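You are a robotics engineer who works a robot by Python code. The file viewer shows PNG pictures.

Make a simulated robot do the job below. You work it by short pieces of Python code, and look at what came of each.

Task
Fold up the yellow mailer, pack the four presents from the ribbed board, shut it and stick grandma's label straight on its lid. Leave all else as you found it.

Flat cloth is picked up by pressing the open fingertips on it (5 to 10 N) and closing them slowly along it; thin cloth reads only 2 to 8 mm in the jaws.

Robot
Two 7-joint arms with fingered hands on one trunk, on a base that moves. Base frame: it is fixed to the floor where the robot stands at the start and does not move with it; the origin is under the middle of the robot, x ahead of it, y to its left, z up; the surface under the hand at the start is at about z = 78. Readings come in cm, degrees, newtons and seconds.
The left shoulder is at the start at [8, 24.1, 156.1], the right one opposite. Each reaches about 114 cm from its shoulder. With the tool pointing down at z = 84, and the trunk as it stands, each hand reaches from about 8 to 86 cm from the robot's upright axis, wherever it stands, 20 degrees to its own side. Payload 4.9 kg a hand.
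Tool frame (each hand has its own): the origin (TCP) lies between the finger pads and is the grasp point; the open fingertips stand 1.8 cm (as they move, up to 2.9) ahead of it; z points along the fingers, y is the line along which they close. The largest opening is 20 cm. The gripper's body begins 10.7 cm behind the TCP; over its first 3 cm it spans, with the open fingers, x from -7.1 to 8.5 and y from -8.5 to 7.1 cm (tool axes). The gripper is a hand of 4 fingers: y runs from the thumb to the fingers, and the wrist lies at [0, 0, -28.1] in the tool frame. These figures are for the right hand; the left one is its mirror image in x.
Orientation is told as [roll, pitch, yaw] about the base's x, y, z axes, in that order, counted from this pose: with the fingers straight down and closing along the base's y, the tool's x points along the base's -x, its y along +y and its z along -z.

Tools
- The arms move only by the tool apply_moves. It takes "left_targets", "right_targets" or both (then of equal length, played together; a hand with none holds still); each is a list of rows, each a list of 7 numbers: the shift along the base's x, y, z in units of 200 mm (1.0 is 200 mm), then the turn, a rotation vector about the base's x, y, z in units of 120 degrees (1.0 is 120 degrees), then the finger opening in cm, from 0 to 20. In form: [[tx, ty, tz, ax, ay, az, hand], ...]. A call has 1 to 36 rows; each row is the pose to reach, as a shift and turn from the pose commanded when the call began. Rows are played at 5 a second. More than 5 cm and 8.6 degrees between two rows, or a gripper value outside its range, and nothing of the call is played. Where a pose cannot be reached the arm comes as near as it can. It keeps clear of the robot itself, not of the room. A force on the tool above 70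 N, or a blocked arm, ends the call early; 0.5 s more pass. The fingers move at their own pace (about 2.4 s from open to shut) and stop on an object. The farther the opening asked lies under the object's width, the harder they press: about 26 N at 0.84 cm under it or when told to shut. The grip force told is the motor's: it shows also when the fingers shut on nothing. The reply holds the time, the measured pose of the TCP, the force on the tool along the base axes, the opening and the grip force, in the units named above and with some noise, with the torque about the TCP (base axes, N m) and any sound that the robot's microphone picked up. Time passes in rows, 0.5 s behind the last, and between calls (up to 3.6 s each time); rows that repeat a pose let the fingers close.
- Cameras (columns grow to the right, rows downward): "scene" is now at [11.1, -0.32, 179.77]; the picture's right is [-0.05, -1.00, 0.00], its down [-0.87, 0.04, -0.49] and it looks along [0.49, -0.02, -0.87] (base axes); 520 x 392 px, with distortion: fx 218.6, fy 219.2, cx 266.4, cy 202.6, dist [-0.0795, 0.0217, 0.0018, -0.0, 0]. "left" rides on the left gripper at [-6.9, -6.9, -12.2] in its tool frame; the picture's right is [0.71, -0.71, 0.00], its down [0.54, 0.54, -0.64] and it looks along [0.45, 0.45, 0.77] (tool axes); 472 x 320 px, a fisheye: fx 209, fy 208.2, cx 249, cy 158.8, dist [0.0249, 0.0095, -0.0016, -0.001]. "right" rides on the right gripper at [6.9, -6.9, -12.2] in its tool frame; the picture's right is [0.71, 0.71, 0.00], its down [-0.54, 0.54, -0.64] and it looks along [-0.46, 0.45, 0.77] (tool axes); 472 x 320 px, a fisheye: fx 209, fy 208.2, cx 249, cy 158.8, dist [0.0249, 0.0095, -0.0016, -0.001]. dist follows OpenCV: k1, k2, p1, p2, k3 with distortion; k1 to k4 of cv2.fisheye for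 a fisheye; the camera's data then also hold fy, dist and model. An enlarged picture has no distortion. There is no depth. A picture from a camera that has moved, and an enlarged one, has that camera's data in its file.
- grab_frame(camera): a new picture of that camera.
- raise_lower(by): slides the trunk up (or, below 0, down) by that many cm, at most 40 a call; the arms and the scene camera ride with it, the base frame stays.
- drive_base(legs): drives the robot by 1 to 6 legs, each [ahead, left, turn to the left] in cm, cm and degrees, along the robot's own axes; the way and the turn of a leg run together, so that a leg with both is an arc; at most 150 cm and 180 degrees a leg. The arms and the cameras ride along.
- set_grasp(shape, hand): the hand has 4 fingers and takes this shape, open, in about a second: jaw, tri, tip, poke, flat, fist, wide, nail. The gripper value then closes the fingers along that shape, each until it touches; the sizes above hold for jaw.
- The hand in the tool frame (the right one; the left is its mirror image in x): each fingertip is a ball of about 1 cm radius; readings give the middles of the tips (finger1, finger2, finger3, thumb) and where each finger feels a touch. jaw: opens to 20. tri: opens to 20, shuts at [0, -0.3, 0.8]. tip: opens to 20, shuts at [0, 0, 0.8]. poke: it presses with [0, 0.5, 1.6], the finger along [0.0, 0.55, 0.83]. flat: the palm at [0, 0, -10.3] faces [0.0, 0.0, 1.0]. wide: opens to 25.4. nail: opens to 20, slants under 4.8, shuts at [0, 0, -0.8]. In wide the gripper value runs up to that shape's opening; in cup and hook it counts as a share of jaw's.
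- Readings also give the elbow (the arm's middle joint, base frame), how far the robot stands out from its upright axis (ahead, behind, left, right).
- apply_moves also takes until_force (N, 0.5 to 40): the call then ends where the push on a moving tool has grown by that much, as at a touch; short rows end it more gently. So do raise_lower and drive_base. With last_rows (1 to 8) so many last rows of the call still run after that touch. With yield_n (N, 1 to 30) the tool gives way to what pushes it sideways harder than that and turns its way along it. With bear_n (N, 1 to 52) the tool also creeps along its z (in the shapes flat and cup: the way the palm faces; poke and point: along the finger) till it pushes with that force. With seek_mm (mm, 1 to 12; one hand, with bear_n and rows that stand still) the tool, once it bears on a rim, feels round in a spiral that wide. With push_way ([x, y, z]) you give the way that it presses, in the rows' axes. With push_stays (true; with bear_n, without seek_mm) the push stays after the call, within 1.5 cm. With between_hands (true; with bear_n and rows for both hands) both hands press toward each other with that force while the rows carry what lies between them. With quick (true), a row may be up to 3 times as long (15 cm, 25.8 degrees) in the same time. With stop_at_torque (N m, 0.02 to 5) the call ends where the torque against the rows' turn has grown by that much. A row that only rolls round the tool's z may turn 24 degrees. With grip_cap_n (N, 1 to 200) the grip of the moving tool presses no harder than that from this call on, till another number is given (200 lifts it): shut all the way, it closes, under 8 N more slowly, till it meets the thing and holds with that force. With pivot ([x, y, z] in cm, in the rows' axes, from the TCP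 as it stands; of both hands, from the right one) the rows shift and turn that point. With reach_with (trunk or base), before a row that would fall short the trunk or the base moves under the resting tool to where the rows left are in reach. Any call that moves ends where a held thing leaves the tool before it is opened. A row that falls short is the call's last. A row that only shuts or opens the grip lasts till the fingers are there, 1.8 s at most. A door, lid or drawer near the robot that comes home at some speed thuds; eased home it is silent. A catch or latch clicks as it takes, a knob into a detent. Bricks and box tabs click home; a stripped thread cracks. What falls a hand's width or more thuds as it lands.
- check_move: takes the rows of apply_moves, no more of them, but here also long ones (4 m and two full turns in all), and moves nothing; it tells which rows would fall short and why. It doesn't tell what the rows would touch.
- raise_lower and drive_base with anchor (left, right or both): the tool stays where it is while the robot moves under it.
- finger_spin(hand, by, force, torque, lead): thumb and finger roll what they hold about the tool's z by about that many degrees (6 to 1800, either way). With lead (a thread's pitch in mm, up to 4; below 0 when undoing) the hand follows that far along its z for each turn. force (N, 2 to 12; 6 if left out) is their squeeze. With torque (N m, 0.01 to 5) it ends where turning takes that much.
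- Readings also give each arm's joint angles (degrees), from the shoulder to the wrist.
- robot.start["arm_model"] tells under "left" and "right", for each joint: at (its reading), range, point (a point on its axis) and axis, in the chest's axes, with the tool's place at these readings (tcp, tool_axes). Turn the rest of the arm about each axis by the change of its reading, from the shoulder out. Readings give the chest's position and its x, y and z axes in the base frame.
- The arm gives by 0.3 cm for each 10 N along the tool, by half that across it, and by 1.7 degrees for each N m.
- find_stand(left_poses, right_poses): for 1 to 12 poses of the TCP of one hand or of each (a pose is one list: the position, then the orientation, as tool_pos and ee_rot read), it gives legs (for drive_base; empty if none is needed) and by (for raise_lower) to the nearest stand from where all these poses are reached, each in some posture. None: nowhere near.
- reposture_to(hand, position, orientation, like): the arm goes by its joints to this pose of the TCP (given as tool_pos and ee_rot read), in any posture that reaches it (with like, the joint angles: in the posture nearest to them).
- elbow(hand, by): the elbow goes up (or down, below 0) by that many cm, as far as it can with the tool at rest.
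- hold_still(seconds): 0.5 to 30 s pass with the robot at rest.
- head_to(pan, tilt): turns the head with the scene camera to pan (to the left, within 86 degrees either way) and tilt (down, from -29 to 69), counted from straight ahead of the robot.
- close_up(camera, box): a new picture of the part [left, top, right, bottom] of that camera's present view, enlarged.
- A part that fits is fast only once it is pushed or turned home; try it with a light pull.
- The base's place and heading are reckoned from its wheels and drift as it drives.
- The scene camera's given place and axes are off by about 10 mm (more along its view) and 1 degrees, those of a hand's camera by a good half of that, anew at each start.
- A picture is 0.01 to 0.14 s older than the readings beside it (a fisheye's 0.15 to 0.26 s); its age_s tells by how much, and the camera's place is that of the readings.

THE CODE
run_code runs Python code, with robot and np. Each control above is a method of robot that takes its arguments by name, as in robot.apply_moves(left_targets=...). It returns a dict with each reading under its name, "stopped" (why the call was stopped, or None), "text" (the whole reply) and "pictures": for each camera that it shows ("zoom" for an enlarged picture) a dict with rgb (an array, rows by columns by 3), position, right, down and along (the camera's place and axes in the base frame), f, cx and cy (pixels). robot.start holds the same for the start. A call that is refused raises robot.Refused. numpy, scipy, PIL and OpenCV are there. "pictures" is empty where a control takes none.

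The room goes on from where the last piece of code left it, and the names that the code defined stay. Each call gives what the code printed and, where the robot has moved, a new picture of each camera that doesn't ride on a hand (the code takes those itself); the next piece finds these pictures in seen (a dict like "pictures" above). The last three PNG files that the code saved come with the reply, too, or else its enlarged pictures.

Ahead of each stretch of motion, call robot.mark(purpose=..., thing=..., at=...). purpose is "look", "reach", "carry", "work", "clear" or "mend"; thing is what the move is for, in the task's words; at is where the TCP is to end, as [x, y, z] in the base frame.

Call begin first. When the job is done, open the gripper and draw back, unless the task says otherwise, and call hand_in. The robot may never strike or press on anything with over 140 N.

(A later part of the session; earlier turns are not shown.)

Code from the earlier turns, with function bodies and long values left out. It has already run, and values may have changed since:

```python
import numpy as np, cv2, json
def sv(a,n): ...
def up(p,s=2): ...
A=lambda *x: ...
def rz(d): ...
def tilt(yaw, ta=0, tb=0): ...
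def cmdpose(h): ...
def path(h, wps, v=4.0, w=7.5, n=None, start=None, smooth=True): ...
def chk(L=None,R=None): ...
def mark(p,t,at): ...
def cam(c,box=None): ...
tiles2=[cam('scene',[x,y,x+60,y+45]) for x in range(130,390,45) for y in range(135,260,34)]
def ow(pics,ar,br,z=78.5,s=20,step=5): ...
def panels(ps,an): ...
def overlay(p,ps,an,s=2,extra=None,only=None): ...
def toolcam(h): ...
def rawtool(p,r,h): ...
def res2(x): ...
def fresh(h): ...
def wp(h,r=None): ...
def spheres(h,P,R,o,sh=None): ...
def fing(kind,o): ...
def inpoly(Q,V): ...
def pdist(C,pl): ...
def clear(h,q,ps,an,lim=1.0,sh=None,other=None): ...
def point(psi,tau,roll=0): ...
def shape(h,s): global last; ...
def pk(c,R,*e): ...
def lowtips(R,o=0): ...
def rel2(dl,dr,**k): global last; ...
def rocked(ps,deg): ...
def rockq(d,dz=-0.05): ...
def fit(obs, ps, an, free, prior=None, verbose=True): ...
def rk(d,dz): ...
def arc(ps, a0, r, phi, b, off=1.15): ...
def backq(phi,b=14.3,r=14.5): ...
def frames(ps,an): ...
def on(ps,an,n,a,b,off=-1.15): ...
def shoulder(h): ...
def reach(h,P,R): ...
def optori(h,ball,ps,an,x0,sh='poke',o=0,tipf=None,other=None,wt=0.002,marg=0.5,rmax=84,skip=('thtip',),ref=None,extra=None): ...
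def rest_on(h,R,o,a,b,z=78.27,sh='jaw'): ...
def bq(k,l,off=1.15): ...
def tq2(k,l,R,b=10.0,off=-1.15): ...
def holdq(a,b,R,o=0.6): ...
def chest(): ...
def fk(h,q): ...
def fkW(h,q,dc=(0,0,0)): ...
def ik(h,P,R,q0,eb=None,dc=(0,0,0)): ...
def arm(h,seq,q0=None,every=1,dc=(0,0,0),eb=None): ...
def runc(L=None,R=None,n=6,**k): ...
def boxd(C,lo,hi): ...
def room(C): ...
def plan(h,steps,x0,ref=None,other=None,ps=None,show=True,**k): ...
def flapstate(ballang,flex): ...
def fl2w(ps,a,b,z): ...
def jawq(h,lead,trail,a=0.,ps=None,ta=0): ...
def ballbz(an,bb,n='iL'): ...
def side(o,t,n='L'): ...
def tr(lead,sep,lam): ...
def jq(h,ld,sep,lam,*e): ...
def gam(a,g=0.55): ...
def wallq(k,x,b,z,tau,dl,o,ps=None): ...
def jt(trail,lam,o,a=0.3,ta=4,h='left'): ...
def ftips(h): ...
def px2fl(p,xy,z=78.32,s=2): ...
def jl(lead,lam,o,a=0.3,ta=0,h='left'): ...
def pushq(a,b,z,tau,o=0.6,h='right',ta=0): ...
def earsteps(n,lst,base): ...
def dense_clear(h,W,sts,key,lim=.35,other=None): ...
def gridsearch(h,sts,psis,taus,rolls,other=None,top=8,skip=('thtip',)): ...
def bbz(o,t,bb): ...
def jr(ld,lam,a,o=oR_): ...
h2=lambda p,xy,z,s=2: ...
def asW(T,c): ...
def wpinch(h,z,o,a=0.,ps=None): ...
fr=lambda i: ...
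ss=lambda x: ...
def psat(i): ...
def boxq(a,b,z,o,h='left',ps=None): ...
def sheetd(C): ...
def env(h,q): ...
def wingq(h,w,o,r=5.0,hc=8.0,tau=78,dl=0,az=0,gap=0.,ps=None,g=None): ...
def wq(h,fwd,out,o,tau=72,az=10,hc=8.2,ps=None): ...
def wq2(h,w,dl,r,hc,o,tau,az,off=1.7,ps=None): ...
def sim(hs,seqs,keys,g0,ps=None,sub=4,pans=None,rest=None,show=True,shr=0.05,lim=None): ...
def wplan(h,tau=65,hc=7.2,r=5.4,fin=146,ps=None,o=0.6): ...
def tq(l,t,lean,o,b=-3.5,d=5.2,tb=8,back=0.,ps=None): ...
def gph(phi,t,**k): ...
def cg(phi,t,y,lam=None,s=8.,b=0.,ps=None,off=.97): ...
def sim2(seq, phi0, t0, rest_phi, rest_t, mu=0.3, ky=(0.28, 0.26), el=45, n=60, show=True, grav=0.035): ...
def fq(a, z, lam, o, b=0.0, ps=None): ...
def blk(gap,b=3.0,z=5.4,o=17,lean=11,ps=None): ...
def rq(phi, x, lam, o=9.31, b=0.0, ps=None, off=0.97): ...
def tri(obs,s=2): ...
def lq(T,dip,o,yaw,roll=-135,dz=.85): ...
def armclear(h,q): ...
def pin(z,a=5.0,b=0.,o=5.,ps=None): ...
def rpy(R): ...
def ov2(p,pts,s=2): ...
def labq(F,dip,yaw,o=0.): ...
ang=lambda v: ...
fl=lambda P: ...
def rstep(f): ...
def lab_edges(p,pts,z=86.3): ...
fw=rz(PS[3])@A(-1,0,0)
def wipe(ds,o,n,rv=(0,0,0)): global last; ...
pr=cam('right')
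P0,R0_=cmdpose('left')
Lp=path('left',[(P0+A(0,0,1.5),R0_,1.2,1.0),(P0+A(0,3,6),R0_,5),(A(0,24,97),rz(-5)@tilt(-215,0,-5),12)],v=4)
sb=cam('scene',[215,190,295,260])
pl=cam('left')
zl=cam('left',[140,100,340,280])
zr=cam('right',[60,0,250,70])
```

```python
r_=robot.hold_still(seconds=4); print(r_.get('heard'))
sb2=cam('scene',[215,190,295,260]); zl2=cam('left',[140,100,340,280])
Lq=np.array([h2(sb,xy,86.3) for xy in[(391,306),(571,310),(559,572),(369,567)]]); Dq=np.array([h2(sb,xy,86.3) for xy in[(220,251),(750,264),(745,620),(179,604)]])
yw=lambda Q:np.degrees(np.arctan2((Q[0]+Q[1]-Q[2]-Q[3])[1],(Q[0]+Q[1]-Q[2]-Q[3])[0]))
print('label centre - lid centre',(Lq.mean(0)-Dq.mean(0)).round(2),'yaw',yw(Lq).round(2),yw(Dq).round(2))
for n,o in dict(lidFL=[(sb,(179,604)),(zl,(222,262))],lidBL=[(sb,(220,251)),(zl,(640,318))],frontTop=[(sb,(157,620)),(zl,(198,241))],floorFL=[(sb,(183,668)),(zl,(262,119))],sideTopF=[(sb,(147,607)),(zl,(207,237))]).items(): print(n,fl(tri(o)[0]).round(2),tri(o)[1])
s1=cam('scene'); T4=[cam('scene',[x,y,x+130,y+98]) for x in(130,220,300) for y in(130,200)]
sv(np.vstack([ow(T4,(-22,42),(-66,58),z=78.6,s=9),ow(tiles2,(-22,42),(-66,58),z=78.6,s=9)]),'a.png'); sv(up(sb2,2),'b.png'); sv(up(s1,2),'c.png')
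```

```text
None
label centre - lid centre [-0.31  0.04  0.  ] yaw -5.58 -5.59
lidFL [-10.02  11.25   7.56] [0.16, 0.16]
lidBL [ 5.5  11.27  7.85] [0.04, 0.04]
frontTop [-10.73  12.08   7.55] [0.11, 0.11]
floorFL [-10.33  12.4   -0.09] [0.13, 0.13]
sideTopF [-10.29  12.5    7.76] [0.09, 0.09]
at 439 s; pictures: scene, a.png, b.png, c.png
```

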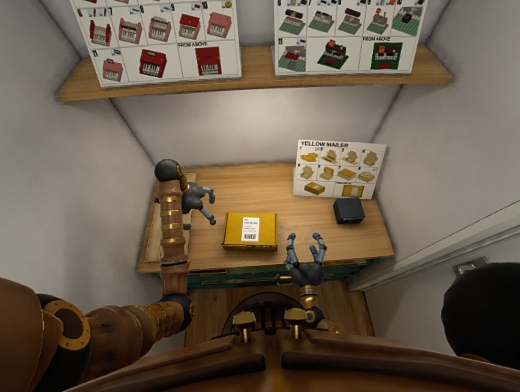

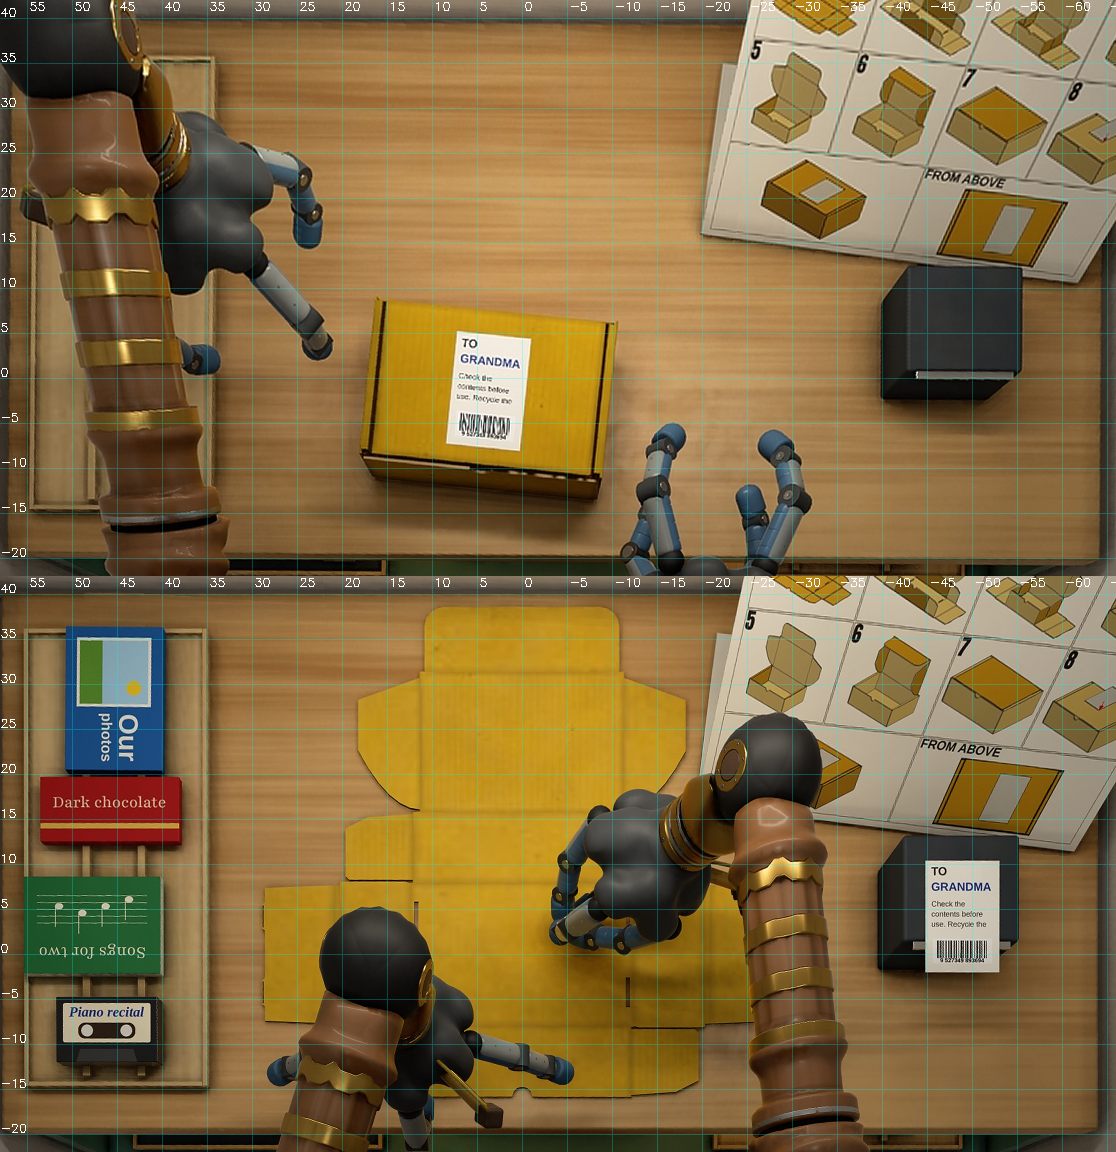

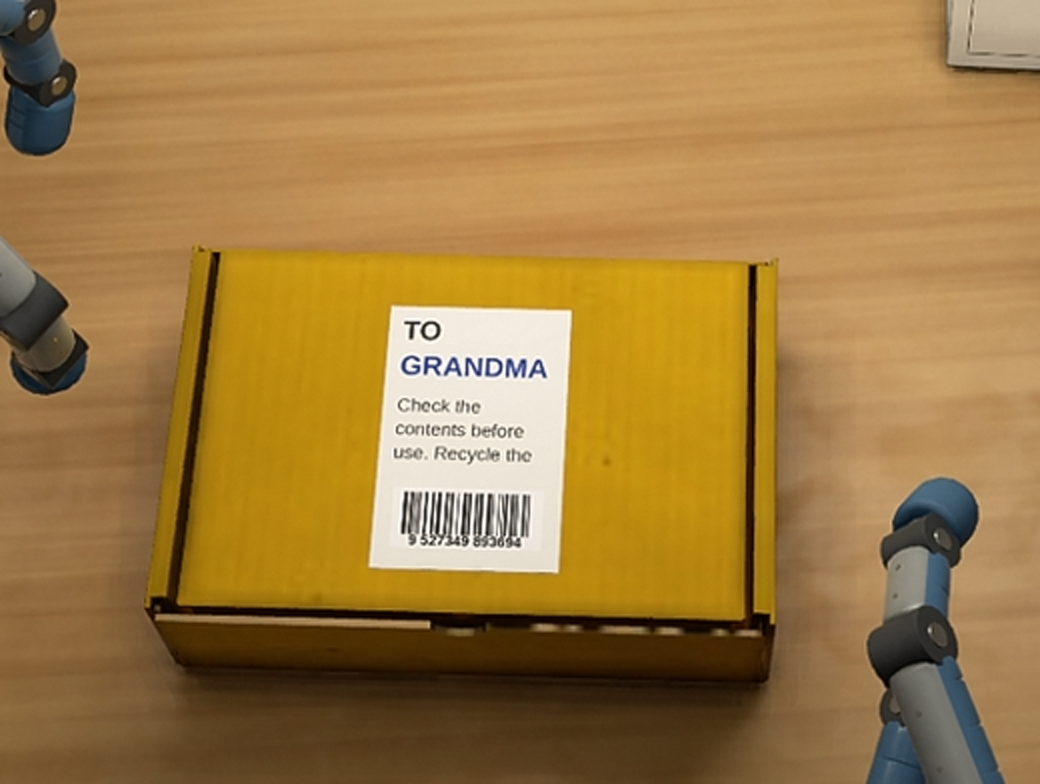

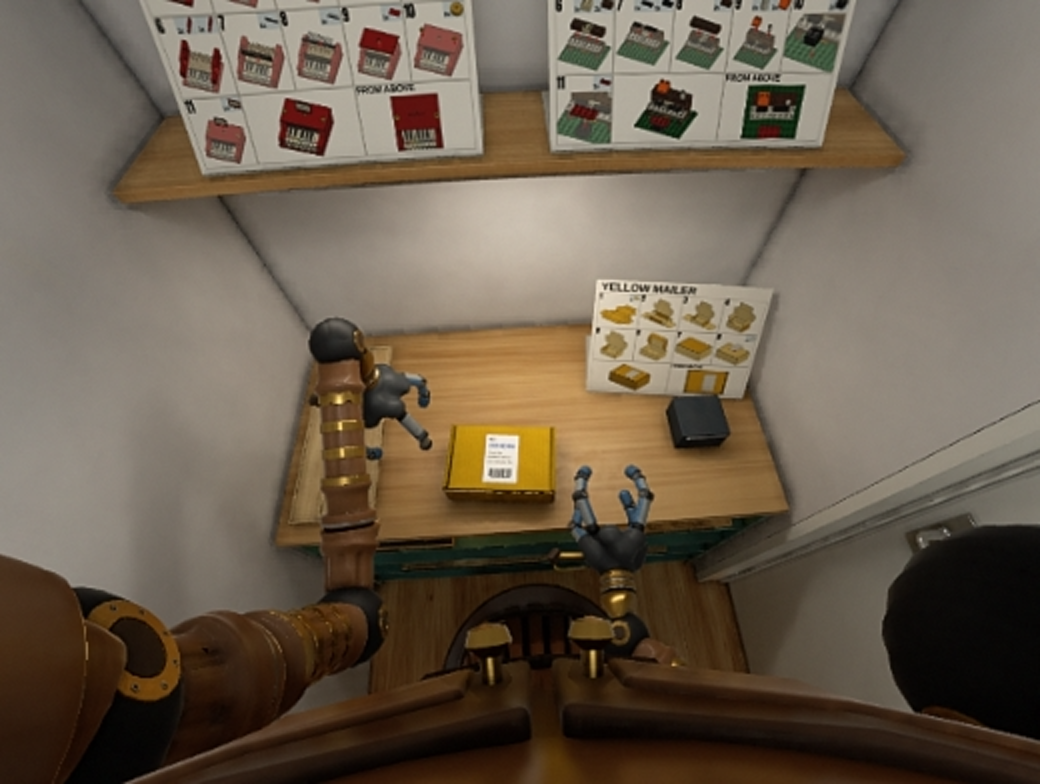

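Request:
hand_in()

```text
Handed in.
```

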